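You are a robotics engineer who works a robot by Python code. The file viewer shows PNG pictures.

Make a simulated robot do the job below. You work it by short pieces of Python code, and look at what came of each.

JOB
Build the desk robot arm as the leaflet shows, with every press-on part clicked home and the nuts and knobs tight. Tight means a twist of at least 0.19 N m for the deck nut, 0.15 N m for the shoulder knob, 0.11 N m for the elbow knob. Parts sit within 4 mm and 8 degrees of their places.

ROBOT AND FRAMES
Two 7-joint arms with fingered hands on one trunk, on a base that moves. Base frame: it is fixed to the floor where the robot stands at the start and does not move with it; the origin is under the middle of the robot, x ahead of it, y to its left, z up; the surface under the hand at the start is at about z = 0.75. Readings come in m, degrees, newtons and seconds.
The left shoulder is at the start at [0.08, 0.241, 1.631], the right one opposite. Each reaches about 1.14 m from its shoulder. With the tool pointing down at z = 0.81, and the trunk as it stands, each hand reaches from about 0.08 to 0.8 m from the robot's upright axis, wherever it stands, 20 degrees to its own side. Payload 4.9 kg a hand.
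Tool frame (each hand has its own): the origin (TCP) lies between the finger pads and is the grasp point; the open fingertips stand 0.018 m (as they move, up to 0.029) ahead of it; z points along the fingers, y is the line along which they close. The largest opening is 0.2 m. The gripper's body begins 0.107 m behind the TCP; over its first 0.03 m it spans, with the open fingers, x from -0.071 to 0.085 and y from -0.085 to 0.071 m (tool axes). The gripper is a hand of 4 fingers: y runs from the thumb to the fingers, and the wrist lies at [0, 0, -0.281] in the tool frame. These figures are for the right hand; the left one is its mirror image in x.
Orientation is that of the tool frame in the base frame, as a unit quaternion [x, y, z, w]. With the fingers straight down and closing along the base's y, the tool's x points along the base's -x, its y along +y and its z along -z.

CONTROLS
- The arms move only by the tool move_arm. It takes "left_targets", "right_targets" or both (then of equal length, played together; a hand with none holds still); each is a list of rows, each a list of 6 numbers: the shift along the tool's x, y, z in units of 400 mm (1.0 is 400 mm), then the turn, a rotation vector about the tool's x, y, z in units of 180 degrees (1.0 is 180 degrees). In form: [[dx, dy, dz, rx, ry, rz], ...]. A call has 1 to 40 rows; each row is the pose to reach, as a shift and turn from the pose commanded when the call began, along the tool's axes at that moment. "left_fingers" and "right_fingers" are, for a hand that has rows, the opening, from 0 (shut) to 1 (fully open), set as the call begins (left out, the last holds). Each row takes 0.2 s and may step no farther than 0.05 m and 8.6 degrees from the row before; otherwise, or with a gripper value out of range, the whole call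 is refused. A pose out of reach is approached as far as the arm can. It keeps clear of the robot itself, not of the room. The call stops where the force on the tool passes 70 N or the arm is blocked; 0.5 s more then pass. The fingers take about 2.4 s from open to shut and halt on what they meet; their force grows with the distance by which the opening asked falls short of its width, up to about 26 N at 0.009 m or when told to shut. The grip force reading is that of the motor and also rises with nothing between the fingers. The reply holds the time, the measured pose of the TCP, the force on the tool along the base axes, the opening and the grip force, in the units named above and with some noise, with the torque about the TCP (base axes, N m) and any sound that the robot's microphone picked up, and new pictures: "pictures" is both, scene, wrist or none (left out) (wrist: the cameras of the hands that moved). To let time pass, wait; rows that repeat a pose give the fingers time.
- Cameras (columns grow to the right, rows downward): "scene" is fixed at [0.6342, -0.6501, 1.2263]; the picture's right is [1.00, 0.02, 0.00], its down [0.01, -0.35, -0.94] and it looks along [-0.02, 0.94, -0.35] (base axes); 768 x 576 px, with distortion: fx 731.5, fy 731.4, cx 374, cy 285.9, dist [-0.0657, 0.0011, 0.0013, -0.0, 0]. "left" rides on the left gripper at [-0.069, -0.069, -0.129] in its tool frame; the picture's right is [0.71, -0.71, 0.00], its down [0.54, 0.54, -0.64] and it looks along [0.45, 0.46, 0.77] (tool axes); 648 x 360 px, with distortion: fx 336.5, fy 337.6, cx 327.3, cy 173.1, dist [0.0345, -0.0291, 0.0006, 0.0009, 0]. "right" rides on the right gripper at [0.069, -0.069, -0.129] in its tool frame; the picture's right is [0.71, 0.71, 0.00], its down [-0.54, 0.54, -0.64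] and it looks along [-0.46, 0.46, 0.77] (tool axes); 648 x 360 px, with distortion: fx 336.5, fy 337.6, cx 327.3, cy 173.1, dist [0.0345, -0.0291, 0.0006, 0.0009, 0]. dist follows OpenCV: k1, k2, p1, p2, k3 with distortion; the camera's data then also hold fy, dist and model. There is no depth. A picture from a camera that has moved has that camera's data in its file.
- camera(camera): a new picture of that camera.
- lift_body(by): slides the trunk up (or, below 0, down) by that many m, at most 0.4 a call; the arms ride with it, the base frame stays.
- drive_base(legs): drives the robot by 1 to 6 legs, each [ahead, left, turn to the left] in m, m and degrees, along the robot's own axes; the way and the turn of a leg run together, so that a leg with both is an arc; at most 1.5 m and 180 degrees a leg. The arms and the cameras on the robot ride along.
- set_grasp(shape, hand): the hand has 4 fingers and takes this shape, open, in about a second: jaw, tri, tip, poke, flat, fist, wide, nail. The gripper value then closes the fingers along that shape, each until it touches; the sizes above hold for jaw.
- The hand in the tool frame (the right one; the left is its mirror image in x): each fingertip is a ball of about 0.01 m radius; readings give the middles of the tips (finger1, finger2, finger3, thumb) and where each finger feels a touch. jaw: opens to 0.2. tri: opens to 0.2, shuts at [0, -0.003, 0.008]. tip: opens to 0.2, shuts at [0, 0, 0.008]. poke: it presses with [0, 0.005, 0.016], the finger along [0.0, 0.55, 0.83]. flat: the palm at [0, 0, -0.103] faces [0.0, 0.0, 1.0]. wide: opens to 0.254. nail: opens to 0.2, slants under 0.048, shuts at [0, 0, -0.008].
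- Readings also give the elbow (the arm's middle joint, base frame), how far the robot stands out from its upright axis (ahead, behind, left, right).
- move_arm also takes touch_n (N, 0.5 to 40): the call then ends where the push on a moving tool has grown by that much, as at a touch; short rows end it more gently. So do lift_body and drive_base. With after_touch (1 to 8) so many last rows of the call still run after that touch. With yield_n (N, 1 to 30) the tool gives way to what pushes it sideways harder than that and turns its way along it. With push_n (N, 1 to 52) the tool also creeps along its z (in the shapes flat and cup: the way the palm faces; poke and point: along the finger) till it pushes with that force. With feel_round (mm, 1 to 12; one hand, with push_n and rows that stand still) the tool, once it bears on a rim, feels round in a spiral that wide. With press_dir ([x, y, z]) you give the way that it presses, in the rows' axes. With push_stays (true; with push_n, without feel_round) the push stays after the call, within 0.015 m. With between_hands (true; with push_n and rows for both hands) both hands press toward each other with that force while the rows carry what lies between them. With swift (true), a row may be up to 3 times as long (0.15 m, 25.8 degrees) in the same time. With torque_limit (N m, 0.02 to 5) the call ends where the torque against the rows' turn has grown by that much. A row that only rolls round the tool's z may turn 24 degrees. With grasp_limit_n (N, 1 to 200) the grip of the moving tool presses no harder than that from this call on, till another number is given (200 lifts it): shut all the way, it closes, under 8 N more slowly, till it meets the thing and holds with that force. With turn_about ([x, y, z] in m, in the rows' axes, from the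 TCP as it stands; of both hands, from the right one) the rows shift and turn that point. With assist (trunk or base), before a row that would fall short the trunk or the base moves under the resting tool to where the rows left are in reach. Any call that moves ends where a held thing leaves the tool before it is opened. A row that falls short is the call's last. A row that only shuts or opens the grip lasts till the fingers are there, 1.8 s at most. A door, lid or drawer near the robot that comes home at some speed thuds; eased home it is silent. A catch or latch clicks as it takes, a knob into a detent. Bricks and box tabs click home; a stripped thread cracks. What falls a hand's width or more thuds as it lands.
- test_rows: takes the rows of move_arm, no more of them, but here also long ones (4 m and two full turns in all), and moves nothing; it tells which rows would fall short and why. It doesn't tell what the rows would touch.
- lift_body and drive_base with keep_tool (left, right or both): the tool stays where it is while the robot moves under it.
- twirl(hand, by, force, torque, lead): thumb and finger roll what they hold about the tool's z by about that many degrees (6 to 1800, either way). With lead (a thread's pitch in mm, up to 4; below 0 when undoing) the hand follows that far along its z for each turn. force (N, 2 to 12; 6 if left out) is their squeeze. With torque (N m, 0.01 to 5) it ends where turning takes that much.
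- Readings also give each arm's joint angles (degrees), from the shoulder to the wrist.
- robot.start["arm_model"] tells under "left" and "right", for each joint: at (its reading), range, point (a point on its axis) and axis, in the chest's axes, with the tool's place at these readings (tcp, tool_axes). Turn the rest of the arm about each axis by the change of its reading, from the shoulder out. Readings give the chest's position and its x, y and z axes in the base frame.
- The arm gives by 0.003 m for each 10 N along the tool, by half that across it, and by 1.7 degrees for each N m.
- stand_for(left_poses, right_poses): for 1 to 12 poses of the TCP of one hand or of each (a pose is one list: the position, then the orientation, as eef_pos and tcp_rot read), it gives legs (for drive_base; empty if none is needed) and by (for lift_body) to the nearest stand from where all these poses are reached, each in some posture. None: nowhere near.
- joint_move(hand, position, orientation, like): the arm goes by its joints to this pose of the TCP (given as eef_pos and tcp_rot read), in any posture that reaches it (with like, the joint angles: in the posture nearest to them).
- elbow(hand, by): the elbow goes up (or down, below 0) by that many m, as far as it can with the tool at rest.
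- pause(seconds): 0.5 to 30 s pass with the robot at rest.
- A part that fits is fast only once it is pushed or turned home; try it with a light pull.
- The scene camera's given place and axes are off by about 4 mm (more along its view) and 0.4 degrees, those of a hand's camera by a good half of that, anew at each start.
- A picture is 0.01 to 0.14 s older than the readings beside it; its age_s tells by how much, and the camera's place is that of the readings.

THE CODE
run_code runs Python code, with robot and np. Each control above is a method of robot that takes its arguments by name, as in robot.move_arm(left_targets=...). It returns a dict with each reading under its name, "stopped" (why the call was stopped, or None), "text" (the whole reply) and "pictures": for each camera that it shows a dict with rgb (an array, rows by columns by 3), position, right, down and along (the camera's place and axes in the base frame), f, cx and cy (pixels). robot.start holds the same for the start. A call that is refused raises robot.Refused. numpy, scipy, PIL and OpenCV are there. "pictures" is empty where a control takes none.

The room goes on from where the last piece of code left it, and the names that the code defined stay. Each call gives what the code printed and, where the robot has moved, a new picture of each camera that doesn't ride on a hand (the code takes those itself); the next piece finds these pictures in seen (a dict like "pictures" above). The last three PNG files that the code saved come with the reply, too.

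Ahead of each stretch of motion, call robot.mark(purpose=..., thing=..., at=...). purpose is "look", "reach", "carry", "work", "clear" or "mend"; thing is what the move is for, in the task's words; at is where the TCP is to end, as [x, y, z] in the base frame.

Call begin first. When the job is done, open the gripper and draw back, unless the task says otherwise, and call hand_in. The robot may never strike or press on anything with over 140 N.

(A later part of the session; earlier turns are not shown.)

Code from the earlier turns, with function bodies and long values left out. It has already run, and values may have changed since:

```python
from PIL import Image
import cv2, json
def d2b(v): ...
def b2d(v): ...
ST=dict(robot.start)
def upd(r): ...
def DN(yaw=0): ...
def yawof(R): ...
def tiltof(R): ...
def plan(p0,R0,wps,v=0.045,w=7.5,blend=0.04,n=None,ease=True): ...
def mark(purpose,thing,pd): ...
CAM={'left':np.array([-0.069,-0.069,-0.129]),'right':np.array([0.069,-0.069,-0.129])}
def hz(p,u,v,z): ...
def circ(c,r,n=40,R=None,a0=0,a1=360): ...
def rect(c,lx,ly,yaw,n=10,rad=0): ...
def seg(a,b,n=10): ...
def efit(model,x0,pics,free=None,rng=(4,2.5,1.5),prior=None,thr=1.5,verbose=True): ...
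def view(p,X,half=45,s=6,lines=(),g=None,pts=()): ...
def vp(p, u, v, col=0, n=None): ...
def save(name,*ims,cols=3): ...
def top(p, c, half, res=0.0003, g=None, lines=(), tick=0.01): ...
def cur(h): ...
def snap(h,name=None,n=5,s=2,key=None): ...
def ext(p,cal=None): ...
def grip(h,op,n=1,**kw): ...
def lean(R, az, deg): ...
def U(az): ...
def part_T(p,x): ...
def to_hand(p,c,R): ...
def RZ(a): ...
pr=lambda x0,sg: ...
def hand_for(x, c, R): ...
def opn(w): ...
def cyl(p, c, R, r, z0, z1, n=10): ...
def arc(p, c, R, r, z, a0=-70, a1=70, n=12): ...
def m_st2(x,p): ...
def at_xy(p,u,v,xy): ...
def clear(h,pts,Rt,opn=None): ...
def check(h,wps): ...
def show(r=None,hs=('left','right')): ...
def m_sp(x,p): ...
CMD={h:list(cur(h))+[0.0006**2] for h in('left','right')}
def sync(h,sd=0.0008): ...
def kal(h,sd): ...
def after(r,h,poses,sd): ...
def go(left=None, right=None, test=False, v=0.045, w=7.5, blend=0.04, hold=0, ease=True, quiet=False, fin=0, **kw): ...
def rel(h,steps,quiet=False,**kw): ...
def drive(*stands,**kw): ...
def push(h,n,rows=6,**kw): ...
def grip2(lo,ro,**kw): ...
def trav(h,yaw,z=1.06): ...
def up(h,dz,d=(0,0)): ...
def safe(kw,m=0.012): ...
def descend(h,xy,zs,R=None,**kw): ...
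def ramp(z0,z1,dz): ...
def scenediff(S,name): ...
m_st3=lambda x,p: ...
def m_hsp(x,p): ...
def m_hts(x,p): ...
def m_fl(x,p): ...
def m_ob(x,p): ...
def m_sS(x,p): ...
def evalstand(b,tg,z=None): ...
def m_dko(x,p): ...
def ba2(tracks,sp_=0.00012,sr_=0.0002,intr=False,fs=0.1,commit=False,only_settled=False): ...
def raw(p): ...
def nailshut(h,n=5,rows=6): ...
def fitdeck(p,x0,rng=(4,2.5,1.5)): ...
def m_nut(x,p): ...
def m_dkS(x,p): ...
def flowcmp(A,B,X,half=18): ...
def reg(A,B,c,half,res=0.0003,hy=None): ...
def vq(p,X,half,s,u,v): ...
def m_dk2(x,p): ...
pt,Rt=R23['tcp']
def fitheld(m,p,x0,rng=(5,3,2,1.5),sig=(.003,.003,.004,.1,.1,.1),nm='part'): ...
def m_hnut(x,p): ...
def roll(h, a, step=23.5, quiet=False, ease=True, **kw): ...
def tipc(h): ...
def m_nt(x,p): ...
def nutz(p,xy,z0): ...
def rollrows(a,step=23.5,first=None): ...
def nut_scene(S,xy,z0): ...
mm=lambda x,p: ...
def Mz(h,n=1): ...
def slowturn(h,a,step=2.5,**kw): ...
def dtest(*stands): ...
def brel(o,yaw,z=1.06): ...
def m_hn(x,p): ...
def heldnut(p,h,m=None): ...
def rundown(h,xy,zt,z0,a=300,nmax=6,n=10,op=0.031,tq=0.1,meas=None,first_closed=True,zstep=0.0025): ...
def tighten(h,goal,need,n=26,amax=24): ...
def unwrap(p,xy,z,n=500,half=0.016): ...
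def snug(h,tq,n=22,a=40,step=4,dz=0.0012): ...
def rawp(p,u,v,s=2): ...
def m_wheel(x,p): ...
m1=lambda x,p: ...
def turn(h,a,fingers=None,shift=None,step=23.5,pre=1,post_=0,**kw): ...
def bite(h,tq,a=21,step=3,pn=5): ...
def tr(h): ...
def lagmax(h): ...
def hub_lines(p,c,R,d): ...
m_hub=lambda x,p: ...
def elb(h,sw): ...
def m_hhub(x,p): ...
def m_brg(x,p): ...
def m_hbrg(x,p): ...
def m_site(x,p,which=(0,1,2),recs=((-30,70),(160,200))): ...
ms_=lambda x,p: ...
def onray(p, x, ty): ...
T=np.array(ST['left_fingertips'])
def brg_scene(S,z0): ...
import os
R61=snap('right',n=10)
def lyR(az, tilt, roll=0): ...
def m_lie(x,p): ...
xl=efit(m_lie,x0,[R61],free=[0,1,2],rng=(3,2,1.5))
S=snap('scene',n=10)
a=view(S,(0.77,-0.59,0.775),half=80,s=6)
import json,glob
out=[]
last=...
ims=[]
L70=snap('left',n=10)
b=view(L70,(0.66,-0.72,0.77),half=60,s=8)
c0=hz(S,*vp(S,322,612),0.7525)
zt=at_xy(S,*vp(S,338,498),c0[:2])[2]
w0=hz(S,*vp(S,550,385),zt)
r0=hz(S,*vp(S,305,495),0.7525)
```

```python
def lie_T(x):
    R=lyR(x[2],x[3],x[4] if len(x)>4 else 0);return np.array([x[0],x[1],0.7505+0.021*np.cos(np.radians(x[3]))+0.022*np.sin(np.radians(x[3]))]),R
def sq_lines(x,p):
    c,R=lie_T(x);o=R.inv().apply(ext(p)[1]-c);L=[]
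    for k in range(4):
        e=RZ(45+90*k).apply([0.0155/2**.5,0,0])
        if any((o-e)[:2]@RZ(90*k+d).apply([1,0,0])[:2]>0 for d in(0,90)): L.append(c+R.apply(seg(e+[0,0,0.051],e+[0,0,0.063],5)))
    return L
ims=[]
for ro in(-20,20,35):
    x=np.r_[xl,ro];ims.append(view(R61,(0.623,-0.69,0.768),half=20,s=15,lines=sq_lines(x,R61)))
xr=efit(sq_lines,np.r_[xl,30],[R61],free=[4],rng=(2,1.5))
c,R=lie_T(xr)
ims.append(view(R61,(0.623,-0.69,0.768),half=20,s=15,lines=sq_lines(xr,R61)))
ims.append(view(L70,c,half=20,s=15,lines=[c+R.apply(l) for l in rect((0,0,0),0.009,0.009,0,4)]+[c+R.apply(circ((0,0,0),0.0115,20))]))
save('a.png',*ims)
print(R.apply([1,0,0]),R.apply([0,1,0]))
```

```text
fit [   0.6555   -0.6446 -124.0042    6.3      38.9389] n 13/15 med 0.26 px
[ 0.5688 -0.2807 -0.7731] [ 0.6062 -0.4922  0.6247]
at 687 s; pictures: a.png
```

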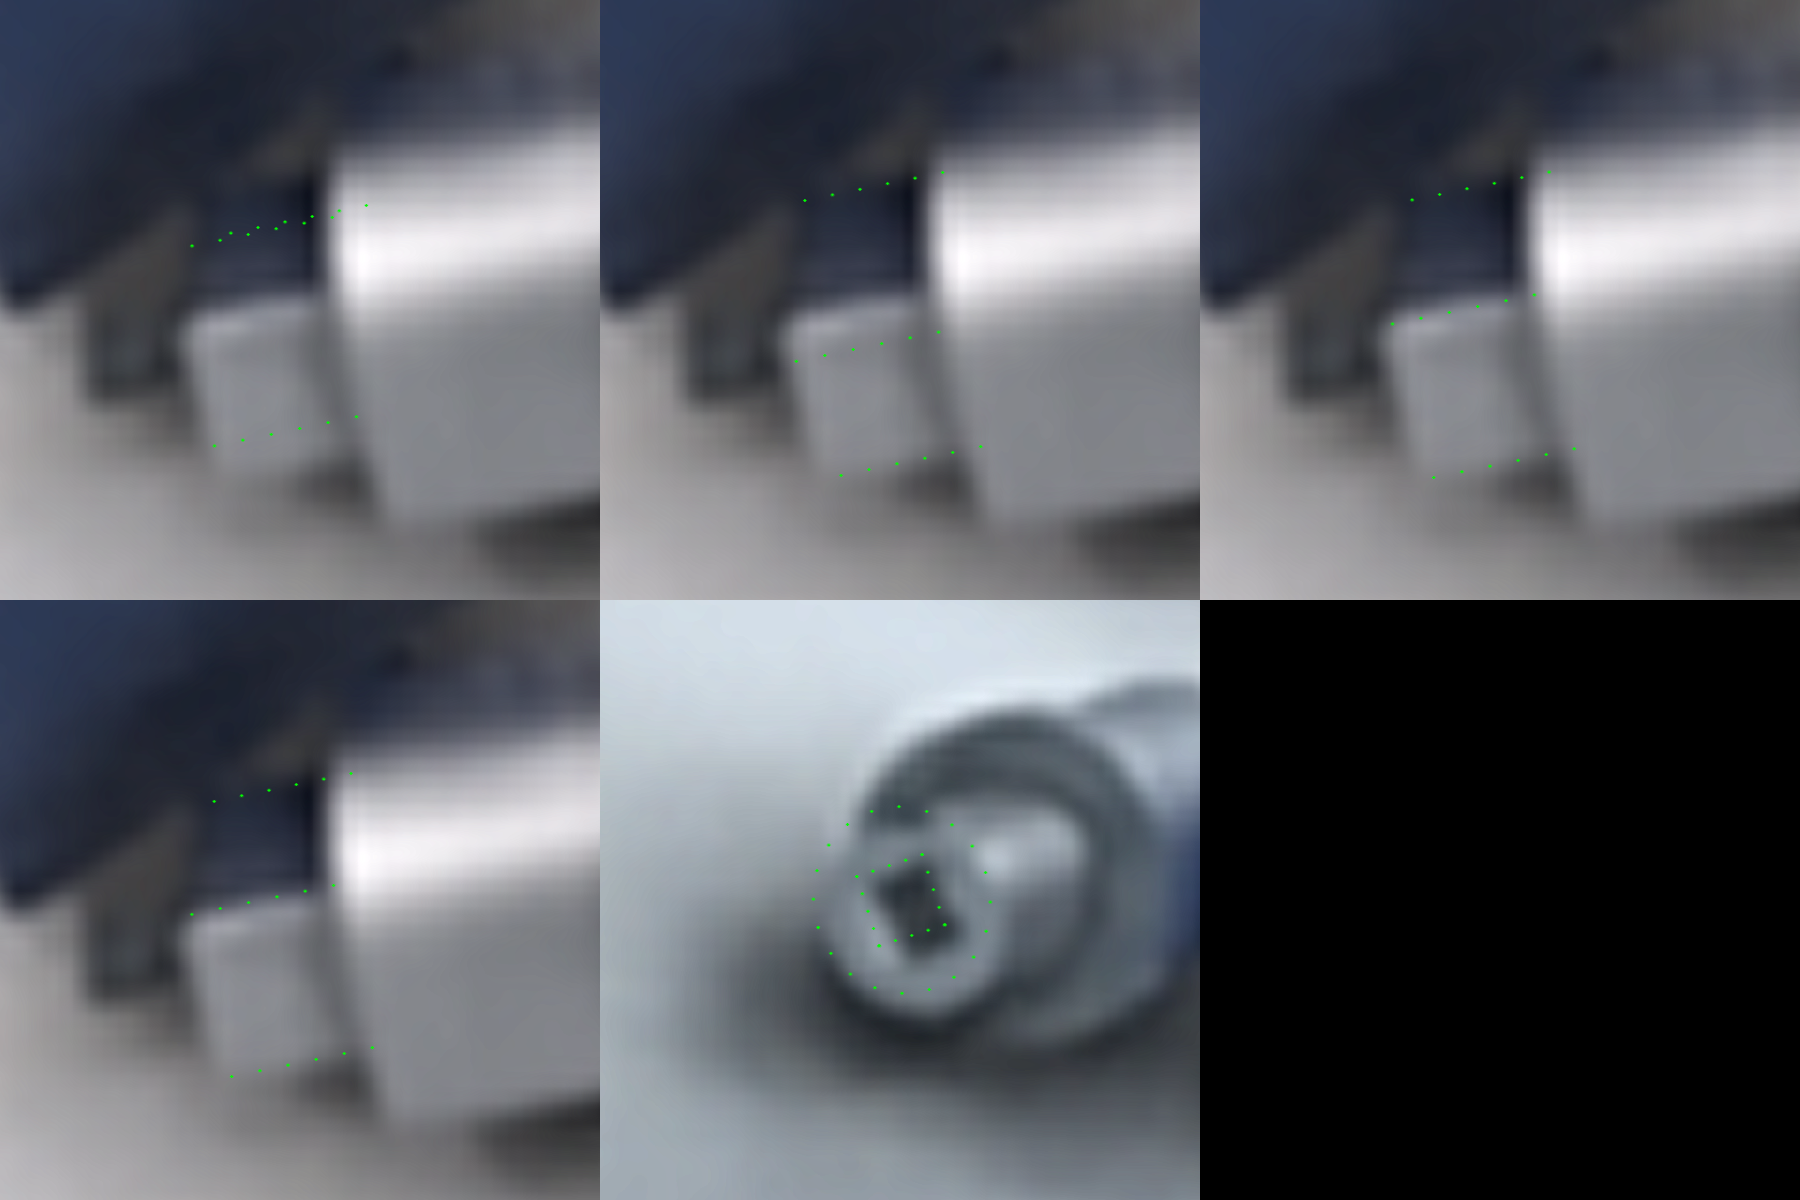

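```python
LOC={'blue':((0.591,-0.6815,0.787),(0.0125,0.026,0.037),-4.5),'stack':((0.615,-0.825,0.765),(0.048,0.036,0.015),-7),'reader':((0.7365,-0.4635,0.764),(0.049,0.087,0.014),-7.5),
 'read':((0.705,-0.516,0.778),(0.011,0.014,0.005),-7.5),'power':((0.712,-0.478,0.778),(0.012,0.008,0.008),-7.5),'charger':((0.80,-0.68,0.764),(0.058,0.103,0.0135),0),'slot':((0.83,-0.66,0.78),(0.025,0.08,0.021),0),
 'plate':((0.551,-0.441,0.757),(0.067,0.105,0.0065),0),'deck':((0.551,-0.396,0.80),(0.056,0.062,0.014),0),'desk':((0.7,-0.5,0.7),(0.5,0.5,0.0505),0),
 'n0':((0.551,-0.350,0.82),(0.012,0.012,0.007),0),'n1':((0.590,-0.432,0.82),(0.012,0.012,0.007),0),'n2':((0.512,-0.432,0.82),(0.012,0.012,0.007),0)}
def handsph(h,w,shape='tip'):
    S=[];r0=w/2+0.01
    def chain(u,pts,rad=0.013):
        for (a,b) in zip(pts[:-1],pts[1:]):
            for t in np.linspace(0,1,5): r,z=np.array(a)*(1-t)+np.array(b)*t;S.append([u[0]*r,u[1]*r,z,rad])
        S.append([u[0]*pts[0][0],u[1]*pts[0][0],pts[0][1],0.0115])
    act=[(r0,0.008),(r0+0.004,0.003),(r0+0.02,-0.012),(0.05+0.5*r0,-0.045),(0.045,-0.11)]
    idle=[(0.146,-0.013),(0.125,-0.032),(0.095,-0.06),(0.05,-0.105)]
    for u in((0,1),(0,-1)): chain(u,act[1:]);S.append([u[0]*r0,u[1]*r0,0.008,0.0115])
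    for u in((1,0),(-1,0)):
        if shape=='tip': chain(u,idle,0.0125)
        else: chain(u,act[1:]);S.append([u[0]*r0,u[1]*r0,0.008,0.0115])
    S.append([*CAM[h],0.022]);return np.array(S)
def lclear(h,p,R,w,shape='tip',O=None,n=4):
    S=handsph(h,w,shape);P=p+R.apply(S[:,:3]);out={}
    for k,(c,hs,yw) in (O or LOC).items():
        L=(P-c)@RZ(yw).as_matrix();out[k]=round(1e3*(np.linalg.norm(np.maximum(np.abs(L)-hs,0),axis=1)-S[:,3]).min())
    return sorted(out.items(),key=lambda x:x[1])[:n]
xr[4]=37.5;cH,RH=lie_T(xr)
R1=lean(DN(44),-46,11);ct=cH+RH.apply([0,0,0.0235])+0.0015*U(146)+[0,0,0.001];P1=ct-R1.apply([0,0,0.008])
print(P1,lclear('right',P1,R1,0.052))
xh=np.r_[R1.inv().apply(cH-P1),(R1.inv()*RH).as_rotvec()]
cH2,RH2=lie_T([0.648,-0.570,-84,6.3,37.5-23]);P2,R2=hand_for(xh,cH2,RH2);print(P2,yawof(R2),tiltof(R2),lclear('right',P2,R2,0.048))
R3=DN(96);ct=cH2+RH2.apply([0,0,0.0605]);P3=ct+[0,0,0.008];print(P3,lclear('right',P3,R3,0.03))
for dz in(0.01,0.02,0.04,0.08): print(dz,lclear('right',P1+[0,0,dz]+dz*0.2*U(44),R1,0.052))
```

```text
[ 0.6401 -0.662   0.7801] [('desk', 3), ('reader', 4), ('blue', 10), ('charger', 11)]
[ 0.6511 -0.5929  0.7805] 86.54438037558938 12.214432064298352 [('desk', 4), ('reader', 17), ('charger', 19), ('power', 28)]
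[ 0.6543 -0.6298  0.7751] [('desk', 5), ('blue', 6), ('stack', 9), ('plate', 20)]
0.01 [('blue', 12), ('reader', 13), ('desk', 13), ('charger', 20)]
0.02 [('blue', 14), ('reader', 22), ('desk', 23), ('charger', 29)]
0.04 [('blue', 18), ('reader', 42), ('desk', 43), ('charger', 48)]
0.08 [('blue', 32), ('slot', 81), ('reader', 82), ('desk', 83)]
at 687 s; pictures: none, as the robot has not moved
```

```python
mark('mend','hub',P1)
upd(robot.set_grasp(shape='tip',hand='right'));sync('right')
pre=P1+[0,0,0.075]+0.008*U(44)
wp=[(pre+[0.01,0,0.07],R1),(pre,R1)]
go(right=wp,test=True)
r=go(right=wp,v=0.035,fin=1,right_fingers=opn(0.052))
R62=snap('right','r.png');tr('right')
xr2=efit(m_lie,xl,[R62],free=[0,1,2],rng=(5,3,2,1.5))
save('a.png',view(R62,cH+RH.apply([0,0,.035]),half=90,s=5,lines=m_lie(xr2,R62)))
```

```text
11 every row is in reach
R t691.3 [ 0.6433 -0.6559  0.856 ] yaw 44.2 tilt 10.9 F [-0.2 -0.2  0. ] M [ 0.   -0.01 -0.01] op 0.0541 g 0.0  sw 98 q7 -87
   err [[-2.5, 0.6, 0.9]]
      r [140.5  33.6 143.4  37.6] ang [ 0.  0.  0. -1.] z [ -8.6   8.4 -12.6   8.3]
fit [   0.6538   -0.6443 -123.8537    6.3   ] n 42/46 med 0.23 px
at 691 s; pictures: scene, r.png, a.png
```

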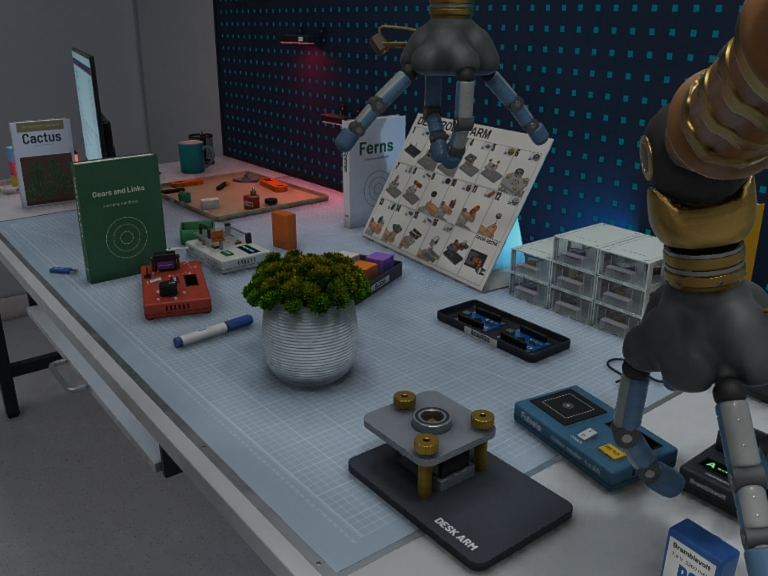

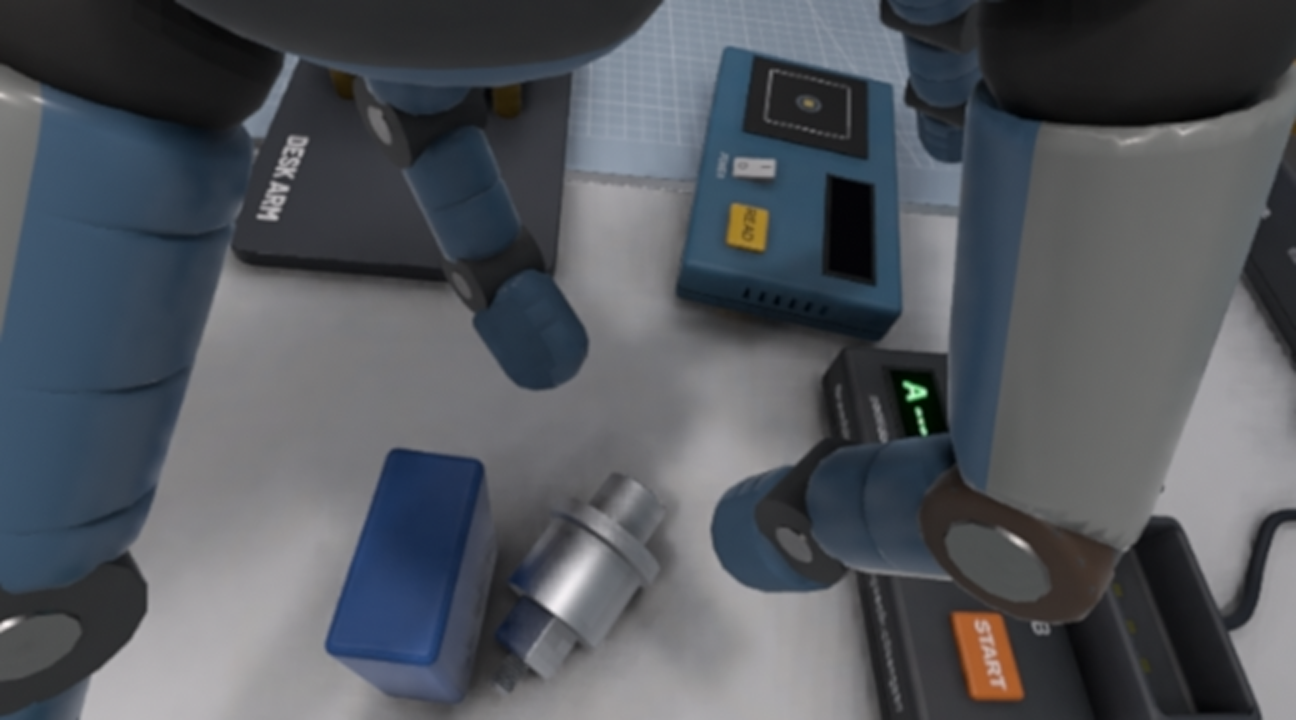

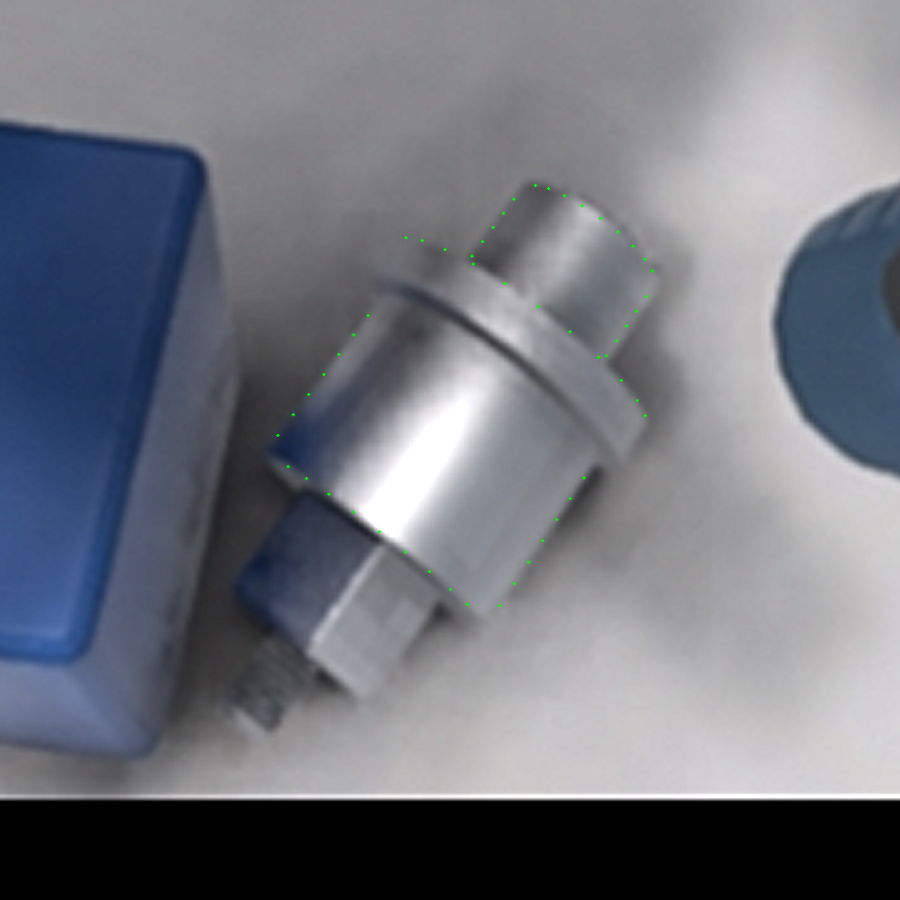

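```python
B=[hz(R62,*rawp(R62,*uv),0.8235).round(4) for uv in[(390,449),(486,459),(437,664),(325,650)]];print(B)
LOC['blue']=(np.r_[np.mean(B,0)[:2],0.787],(0.0125,0.026,0.037),-4.5)
xr=efit(sq_lines,np.r_[xr2,37],[R62],free=[4],rng=(3,2,1.5))
cH,RH=lie_T(xr);ct=cH+RH.apply([0,0,0.023])+0.0015*U(146)+[0,0,0.001];P1=ct-R1.apply([0,0,0.008]);cl=lclear('right',P1,R1,0.052);print(P1,cl)
assert dict(cl).get('blue',20)>6
r=go(right=[(P1+[0,0,0.03]+0.004*U(44),R1),(P1,R1)],v=0.006,touch_n=3,hold=1)
tr('right');R63=snap('right','r.png')
```

```text
[array([ 0.5807, -0.6544,  0.8235]), array([ 0.6062, -0.6559,  0.8235]), array([ 0.6013, -0.7077,  0.8235]), array([ 0.576 , -0.705 ,  0.8235])]
fit [   0.6538   -0.6443 -123.8537    6.3      35.5027] n 15/15 med 0.38 px
[ 0.6388 -0.6613  0.7801] [('desk', 3), ('reader', 4), ('blue', 10), ('charger', 12)]
R t695.0 [ 0.6392 -0.6623  0.7809] yaw 44.2 tilt 10.9 F [-0.3 -0.4 -0.3] M [0.   0.   0.02] op 0.0509 g 0.1  sw 99 q7 -88
   err [[0.4, -1.0, 0.7]]
      r [143.   35.6 145.1  36.4] ang [-0.  0. -0. -0.] z [-11.4   8.3 -12.5   7.7]
at 695 s; pictures: scene, r.png
```

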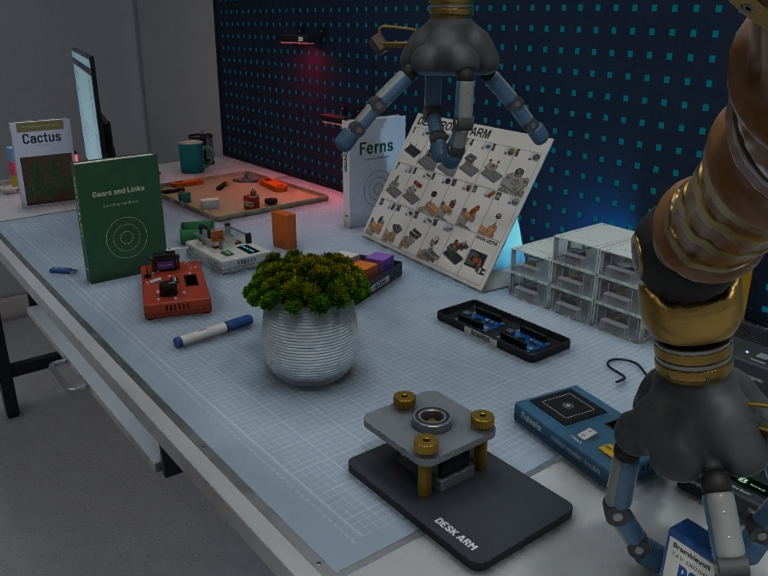

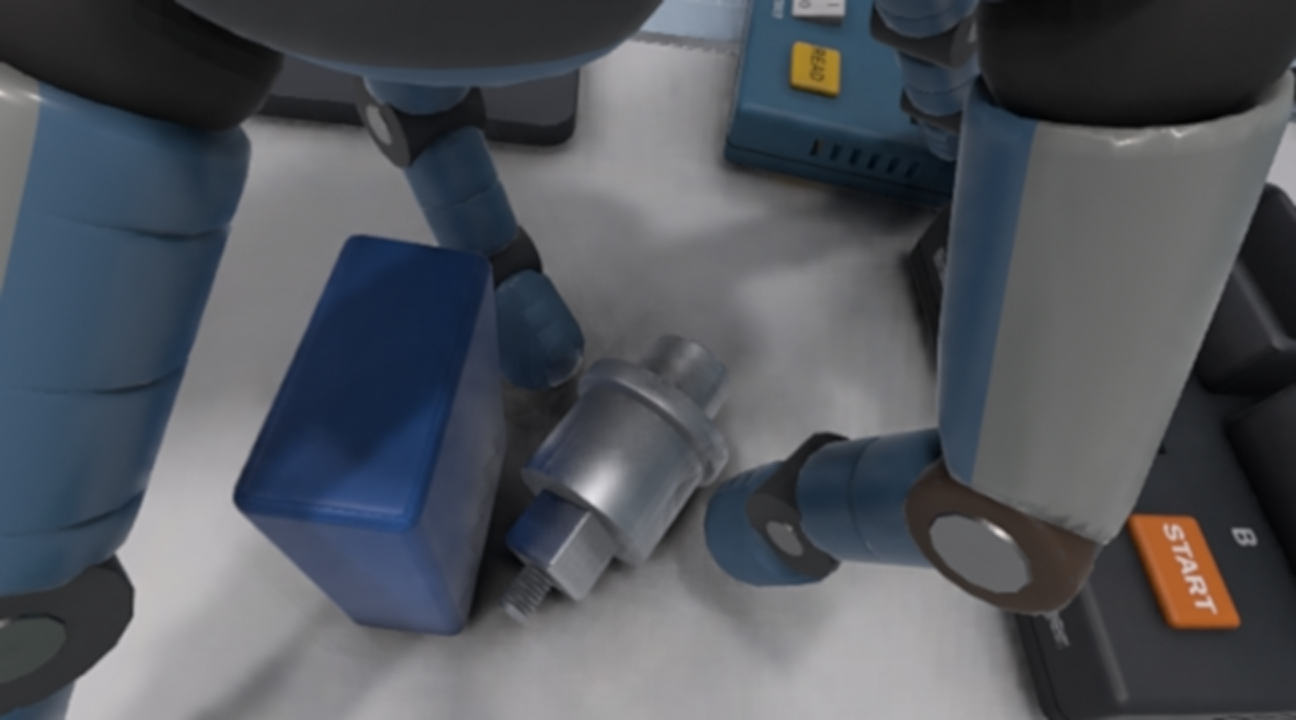

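```python
r=grip('right',0.0,grasp_limit_n=15);tr('right')
R64=snap('right','r.png')
def m_hlie(x,p):
    c,R=part_T(p,x)
    return cyl(p,c,R,0.018,0.036,0.047,5)+cyl(p,c,R,0.0115,0.002,0.010,4)+[arc(p,c,R,0.018,0.049,-60,60,8),arc(p,c,R,0.021,0.022,-50,50,10),arc(p,c,R,0.0115,0,-60,60,8)]+sqL(p,c,R)
def sqL(p,c,R,s=0.0155):
    o=R.inv().apply(ext(p)[1]-c);L=[]
    for k in range(4):
        e=RZ(45+90*k).apply([s/2**.5,0,0])
        if any((o-e)[:2]@RZ(90*k+d).apply([1,0,0])[:2]>0 for d in(0,90)): L.append(c+R.apply(seg(e+[0,0,0.053],e+[0,0,0.063],4)))
    for l in rect((0,0,0.0645),s,s,0,4,0.002):
        m=l.mean(0)[:2]
        if (o[:2]-m)@m>0: L.append(c+R.apply(l))
    return L
x0=to_hand(R64,cH,RH);xh=efit(m_hlie,x0,[R64],rng=(6,4,2.5,1.5),prior=pr(x0,(.002,.002,.002,.1,.1,.1)))
c,R=part_T(R64,xh);print(c,R.apply([0,0,1]),R.apply([0,1,0]))
save('a.png',view(R64,c+R.apply([0,0,.035]),half=110,s=4,lines=m_hlie(xh,R64)))
```

```text
R t696.1 [ 0.6392 -0.6623  0.7806] yaw 44.2 tilt 10.8 F [-0.1 -0.   0.1] M [-0.04 -0.    0.02] op 0.0354 g 11.6 touch - (-1.1,19.5,9.7) - (-1.7,-22.3,9.0) sw 99 q7 -88
      r [137.4  26.1 142.2  27.7] ang [0. 1. 0. 0.] z [-5.   8.3 -7.8  7.7]
fit [-0.023   0.0042  0.0038 -1.7499  0.6252 -2.3217] n 48/64 med 0.25 px
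[ 0.6534 -0.6439  0.776 ] [-0.4952 -0.8513 -0.1733] [ 0.6437 -0.4935  0.5849]
at 696 s; pictures: scene, r.png, a.png
```

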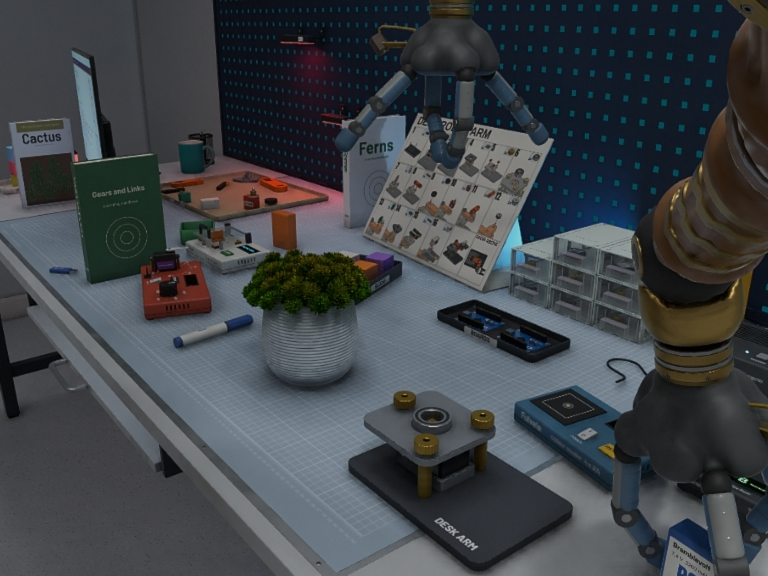

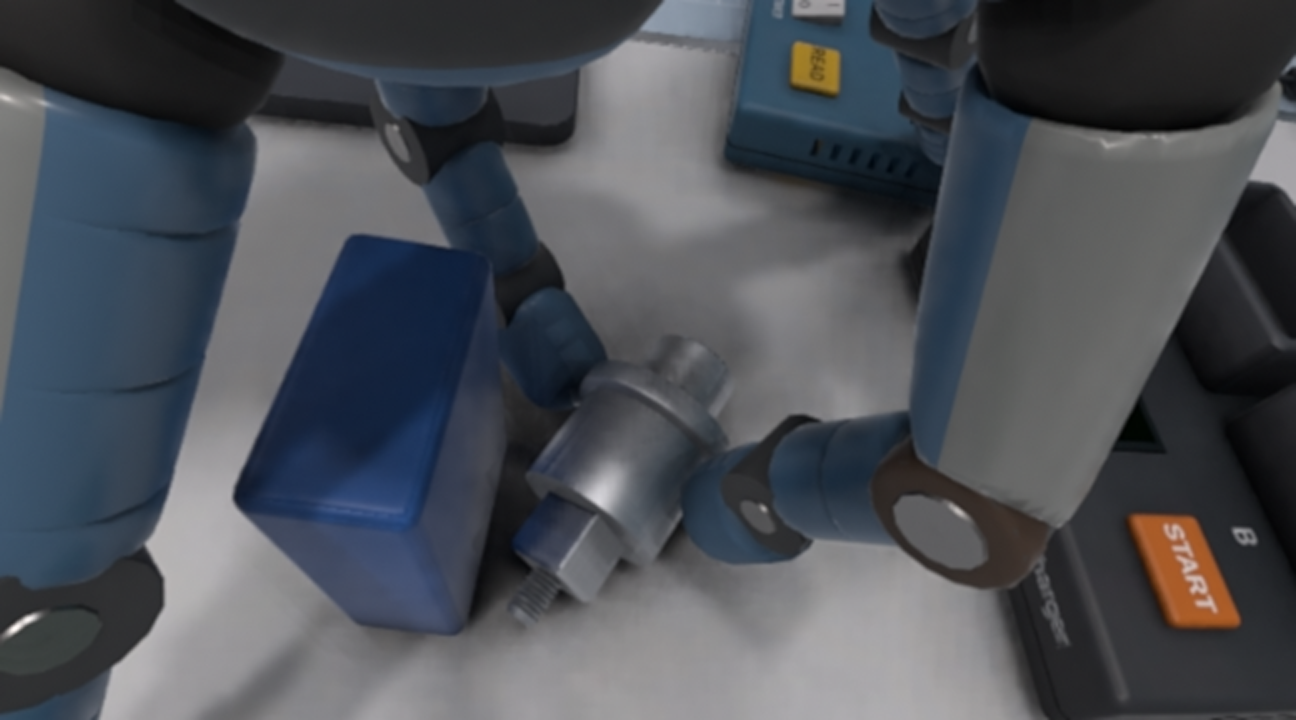

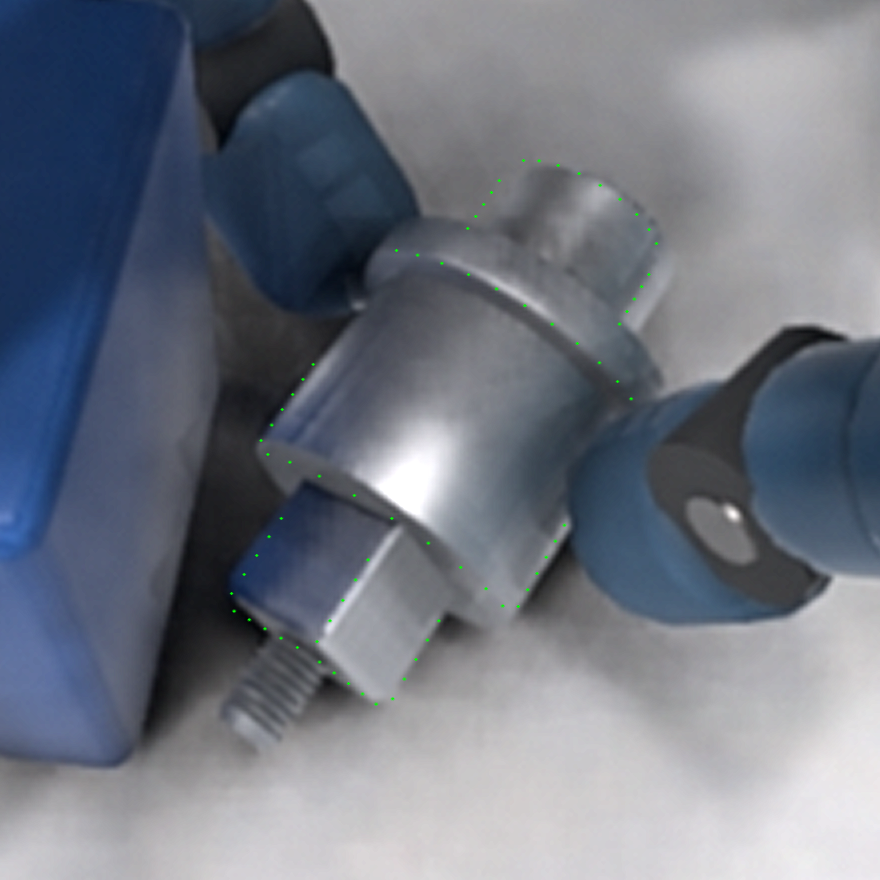

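```python
xh=to_hand(R64,cH+0.001*U(-34),RH)
cH2,RH2=lie_T([0.648,-0.562,-84,6.3,35.5-23]);P2,R2=hand_for(xh,cH2,RH2);print(P2,yawof(R2),tiltof(R2),lclear('right',P2,R2,0.048))
wp=[(CMD['right'][0]+[0.006,0.008,0.04],R1),(P2+[0,0,0.04],R2),(P2+[0,0,0.008],R2)]
for p,R in plan(*CMD['right'][:2],wp,v=0.015,w=5,blend=0.012)[::2]: print(p.round(3),lclear('right',p,R,0.036,n=2))
mark('mend','hub',P2)
r=go(right=wp,v=0.015,w=5,blend=0.012,hold=3);tr('right')
R65=snap('right','r.png')
save('a.png',view(R65,part_T(R65,xh)[0]+part_T(R65,xh)[1].apply([0,0,.035]),half=110,s=4,lines=m_hlie(xh,R65)))
```

```text
[ 0.6512 -0.5849  0.7811] 86.5882462586795 12.469935488776386 [('desk', 4), ('reader', 18), ('charger', 19), ('plate', 29)]
[ 0.64  -0.661  0.786] [('blue', 8), ('reader', 9)]
[ 0.644 -0.656  0.811] [('blue', 15), ('reader', 33)]
[ 0.646 -0.645  0.821] [('blue', 22), ('reader', 39)]
[ 0.647 -0.631  0.821] [('read', 30), ('blue', 31)]
[ 0.648 -0.618  0.821] [('power', 24), ('blue', 31)]
[ 0.65  -0.604  0.821] [('power', 26), ('blue', 31)]
[ 0.651 -0.59   0.821] [('reader', 36), ('blue', 38)]
[ 0.651 -0.585  0.803] [('reader', 28), ('desk', 28)]
[ 0.651 -0.585  0.789] [('desk', 14), ('reader', 20)]
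R t700.7 [ 0.652  -0.5836  0.7869] yaw 86.2 tilt 12.2 F [ 0.2  0.4 -1.4] M [ 0.02  0.02 -0.01] op 0.0347 g 15.5 touch - (-1.8,18.7,9.7) - (-0.8,-21.3,8.7) sw 104 q7 -139
   err [[0.7, 1.3, -2.1]]
      r [116.3  26.1 114.7  26.9] ang [ 0.  1. -0.  1.] z [5.6 8.3 5.9 8.2]
at 701 s; pictures: scene, r.png, a.png
```

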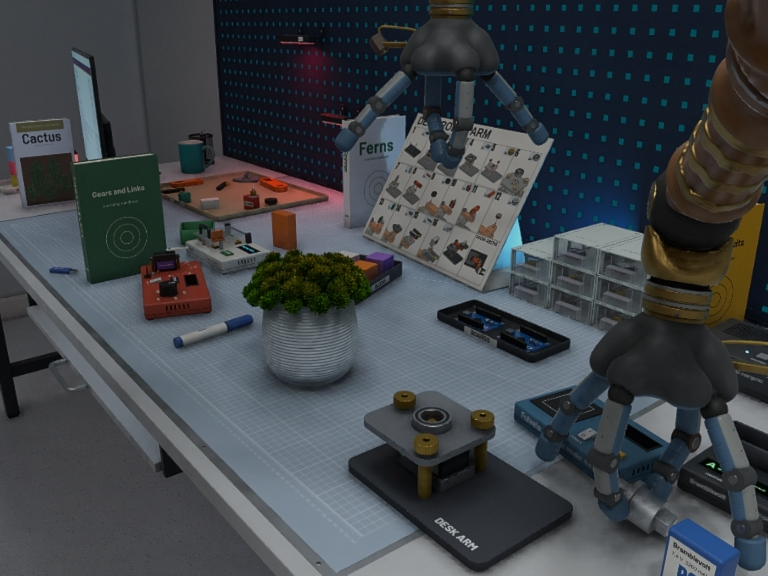

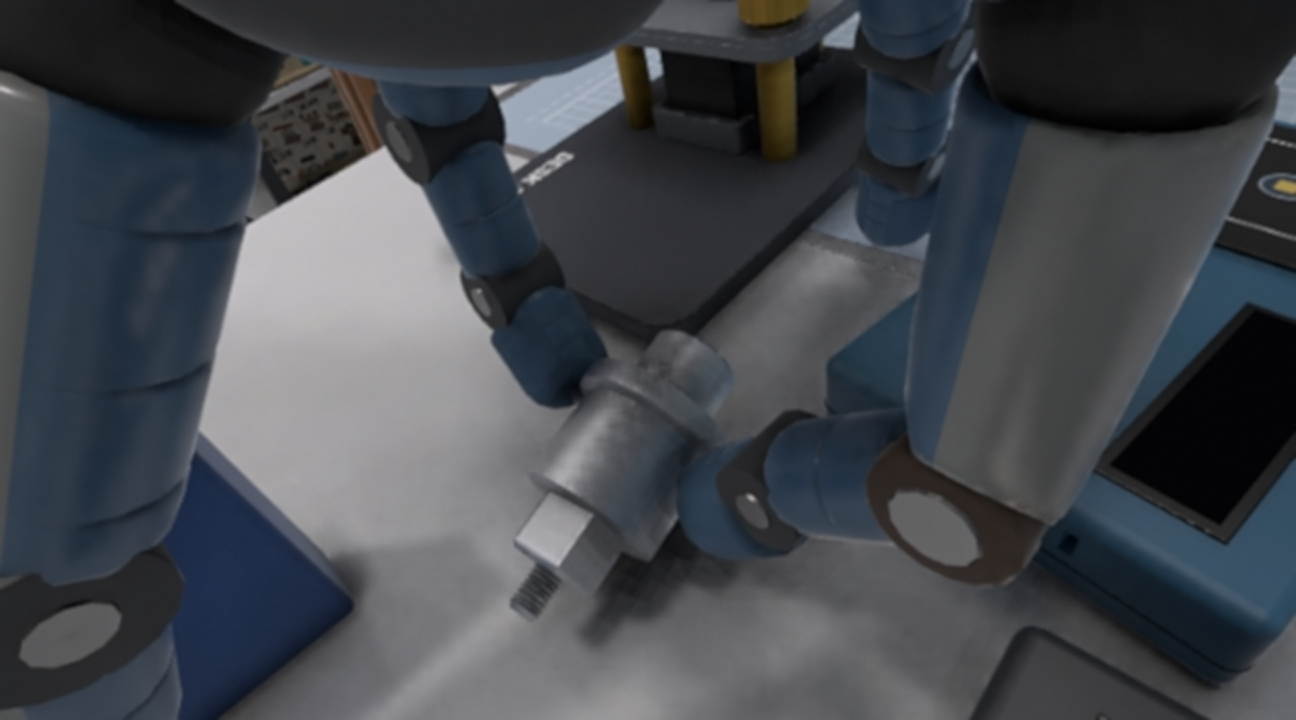

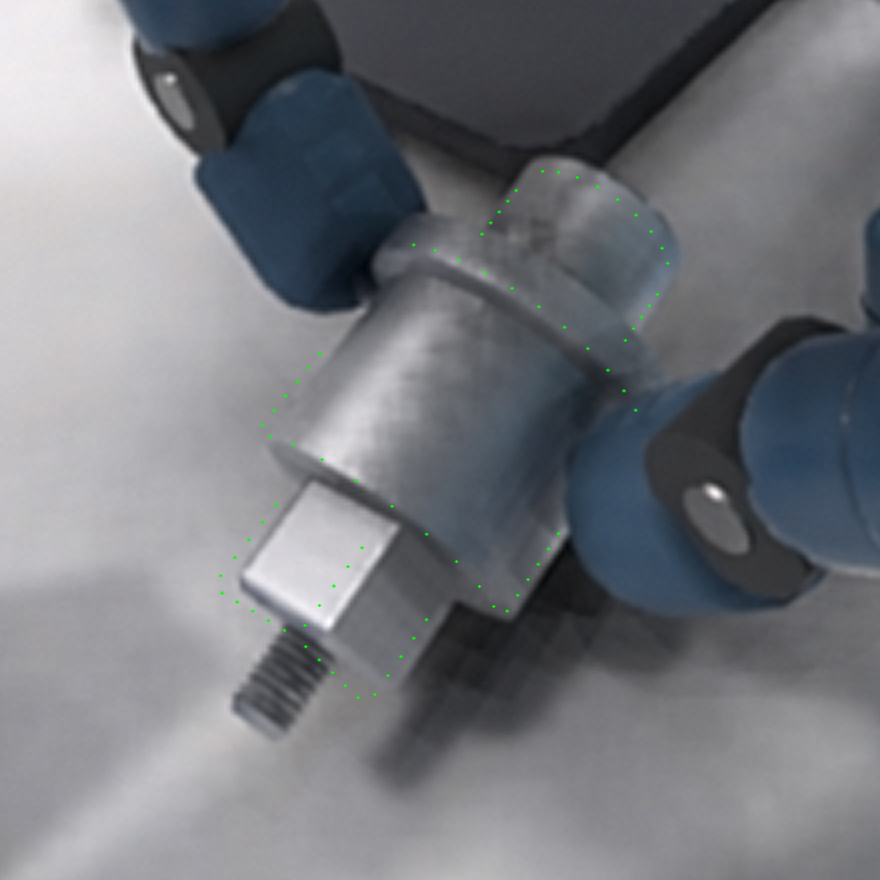

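```python
print(flowcmp(S,snap('scene'),(0.59,-0.66,0.815),half=14))
p=CMD['right'][0];r=descend('right',p[:2],ramp(p[2],0.7785,0.0015),touch_n=2)
r=grip('right',opn(0.048),n=2);tr('right')
R66=snap('right','r.png')
def m_lie2(x,p):
    c,R=lie_T(x);return cyl(p,c,R,0.018,0.036,0.047,5)+[arc(p,c,R,0.018,0.049,-60,60,8),arc(p,c,R,0.021,0.022,-50,50,10),arc(p,c,R,0.0115,0,-40,40,8)]+sqL(p,c,R)
x2=efit(m_lie2,[0.6485,-0.561,-83,6.3,14],[R66],free=[0,1,2,4],rng=(6,4,2.5,1.5))
save('a.png',view(R66,lie_T(x2)[0]+lie_T(x2)[1].apply([0,0,.035]),half=110,s=4,lines=m_lie2(x2,R66)))
```

```text
(array([ 0.07, -0.2 ], dtype=float32), 0.72)
STOPPED: stopped in row 7 (right hand): the force on the tool changed by as much as was asked; the commanded pose now lies on the row's line, as far along as the tool got
R t702.8 [ 0.6511 -0.5851  0.7796] yaw 86.1 tilt 12.3 F [ 0.1  0.4 -0.2] M [-0.01 -0.03  0.01] op 0.0347 g 15.8 touch - (-1.4,20.8,8.8) - (-1.2,-20.7,7.4) sw 104 q7 -139
R t704.5 [ 0.6511 -0.585   0.7798] yaw 86.1 tilt 12.3 F [-0.2 -0.1  0. ] M [-0.01  0.02  0.01] op 0.0477 g 0.0  sw 104 q7 -139
      r [141.8  34.1 145.7  34.1] ang [-0. -0.  0. -1.] z [ -9.6   7.6 -14.7   9. ]
fit [  0.6481  -0.5611 -82.7618   6.3     10.8627] n 47/56 med 0.26 px
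at 704 s; pictures: scene, r.png, a.png
```

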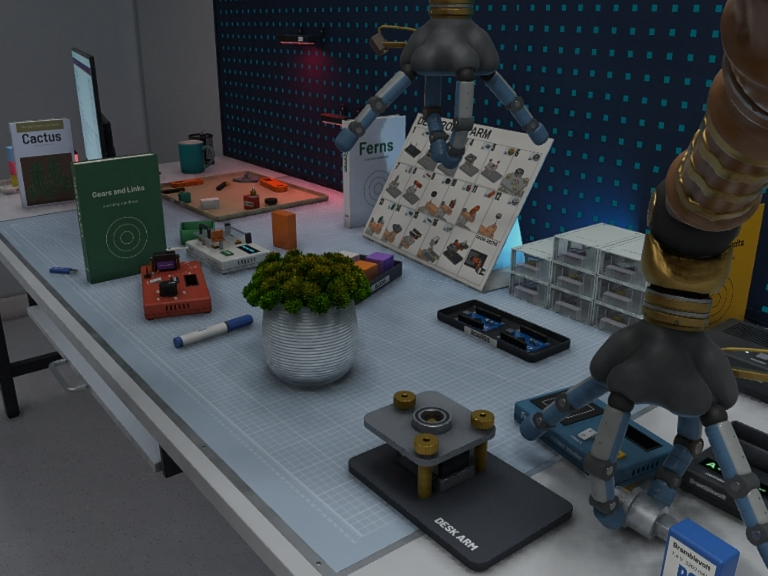

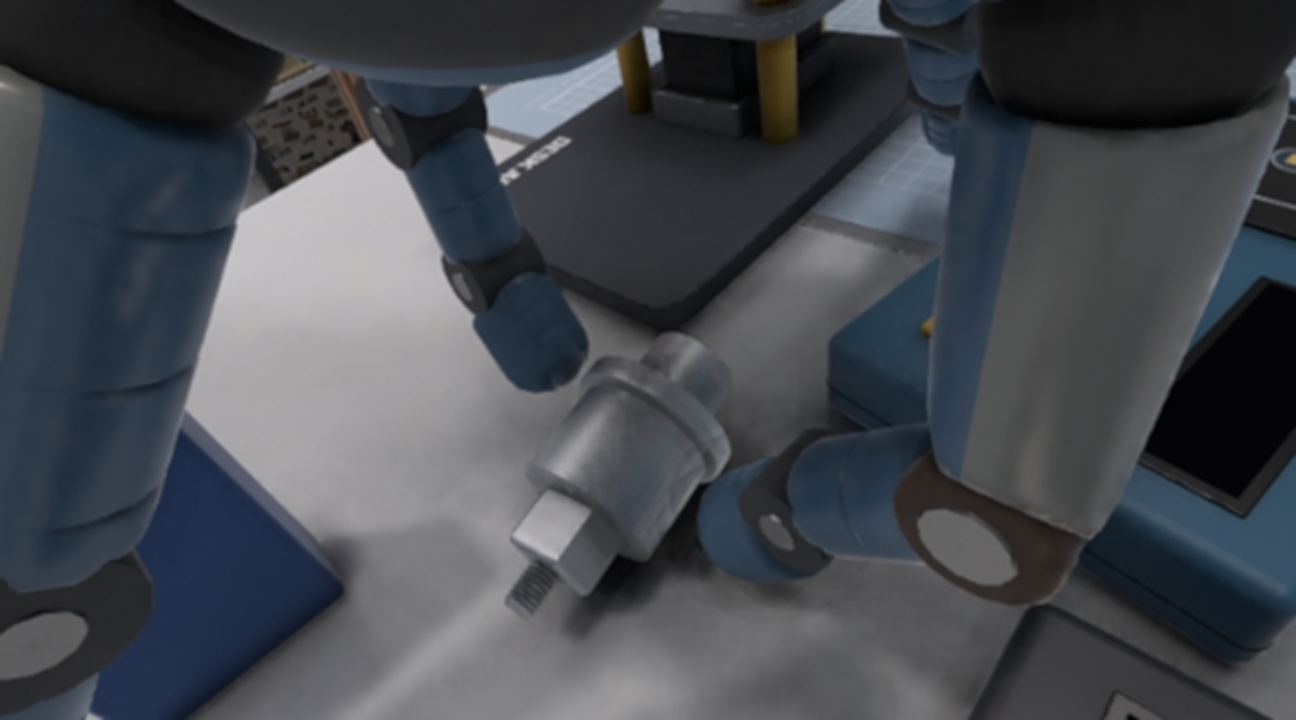

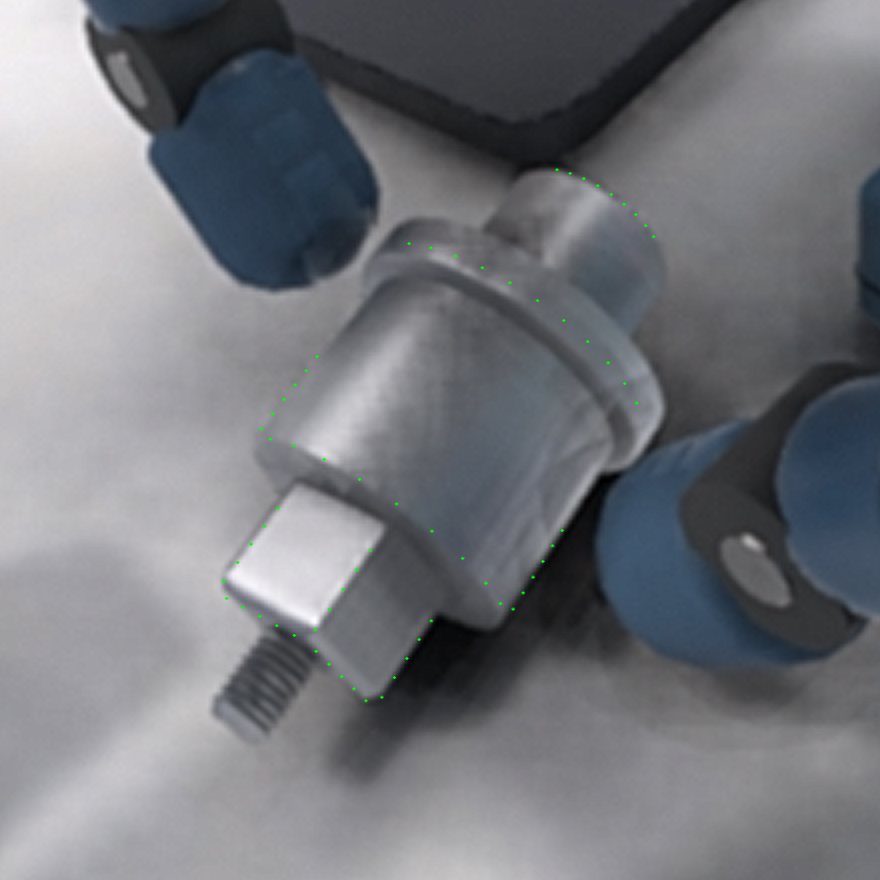

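```python
c2,RH2=lie_T(x2);azh=x2[2]+180
R3=lean(DN(azh),azh-90,5);ct=c2+RH2.apply([0,0,0.0598])+[0,0,0.0003];P3=ct-R3.apply([0,0,0.0085]);print(P3,lclear('right',P3,R3,0.048))
mark('mend','hub',P3)
r=go(right=[(P3,R3)],v=0.006,w=3,touch_n=3,hold=1);tr('right')
R67=snap('right','r.png')
x3=efit(m_lie2,x2,[R67],free=[0,1,2,4],rng=(4,2.5,1.5));c,R=lie_T(x3);p,Rt=cur('right')
T=np.array(ST['right_fingertips']);print('tips in hub frame',[(R.inv().apply(p+Rt.apply(T[i])-c)*1e3).round(1) for i in(1,3)])
save('a.png',view(R67,c+R.apply([0,0,.05]),half=110,s=4,lines=m_lie2(x3,R67)))
```

```text
[ 0.6548 -0.6201  0.776 ] [('desk', 3), ('blue', 12), ('plate', 18), ('stack', 19)]
R t706.7 [ 0.6551 -0.6212  0.7765] yaw -263.0 tilt 5.2 F [-0.4 -1.  -1. ] M [-0.03 -0.04  0.01] op 0.0477 g 0.1  sw 104 q7 -145
   err [[0.3, -1.0, 0.6]]
      r [143.9  34.1 145.7  34.1] ang [ 0. -0. -0. -1.] z [-11.6   7.6 -13.1   9. ]
Traceback (most recent call last):
  File "code209", line 6, in <module>
    x3=efit(m_lie2,x2,[R67],free=[0,1,2,4],rng=(4,2.5,1.5));c,R=lie_T(x3);p,Rt=cur('right')
  File "code27", line 57, in efit
    sc=np.where(np.abs(x[free])>3,1,0.001);s_=least_squares(f,x[free],loss='cauchy',f_scale=0.35,x_scale='jac');x[free]=s_.x
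                                              ~~~~~~~~~~~~~^^^^^^^^^^^^^^^^^^^^^^^^^^^^^^^^^^^^^^^^^^^^^^^^^^^^
  File "code27", line 55, in f
    r=[((pts(z,p,E)[0]-d[0])*d[1]).sum(1)*d[2] for p,E,d in zip(pics,Es,D)]
         ~~~~~~~~~~~~~^~~~~
ValueError: operands could not be broadcast together with shapes (48,2) (56,2)
at 707 s; pictures: scene, r.png
```

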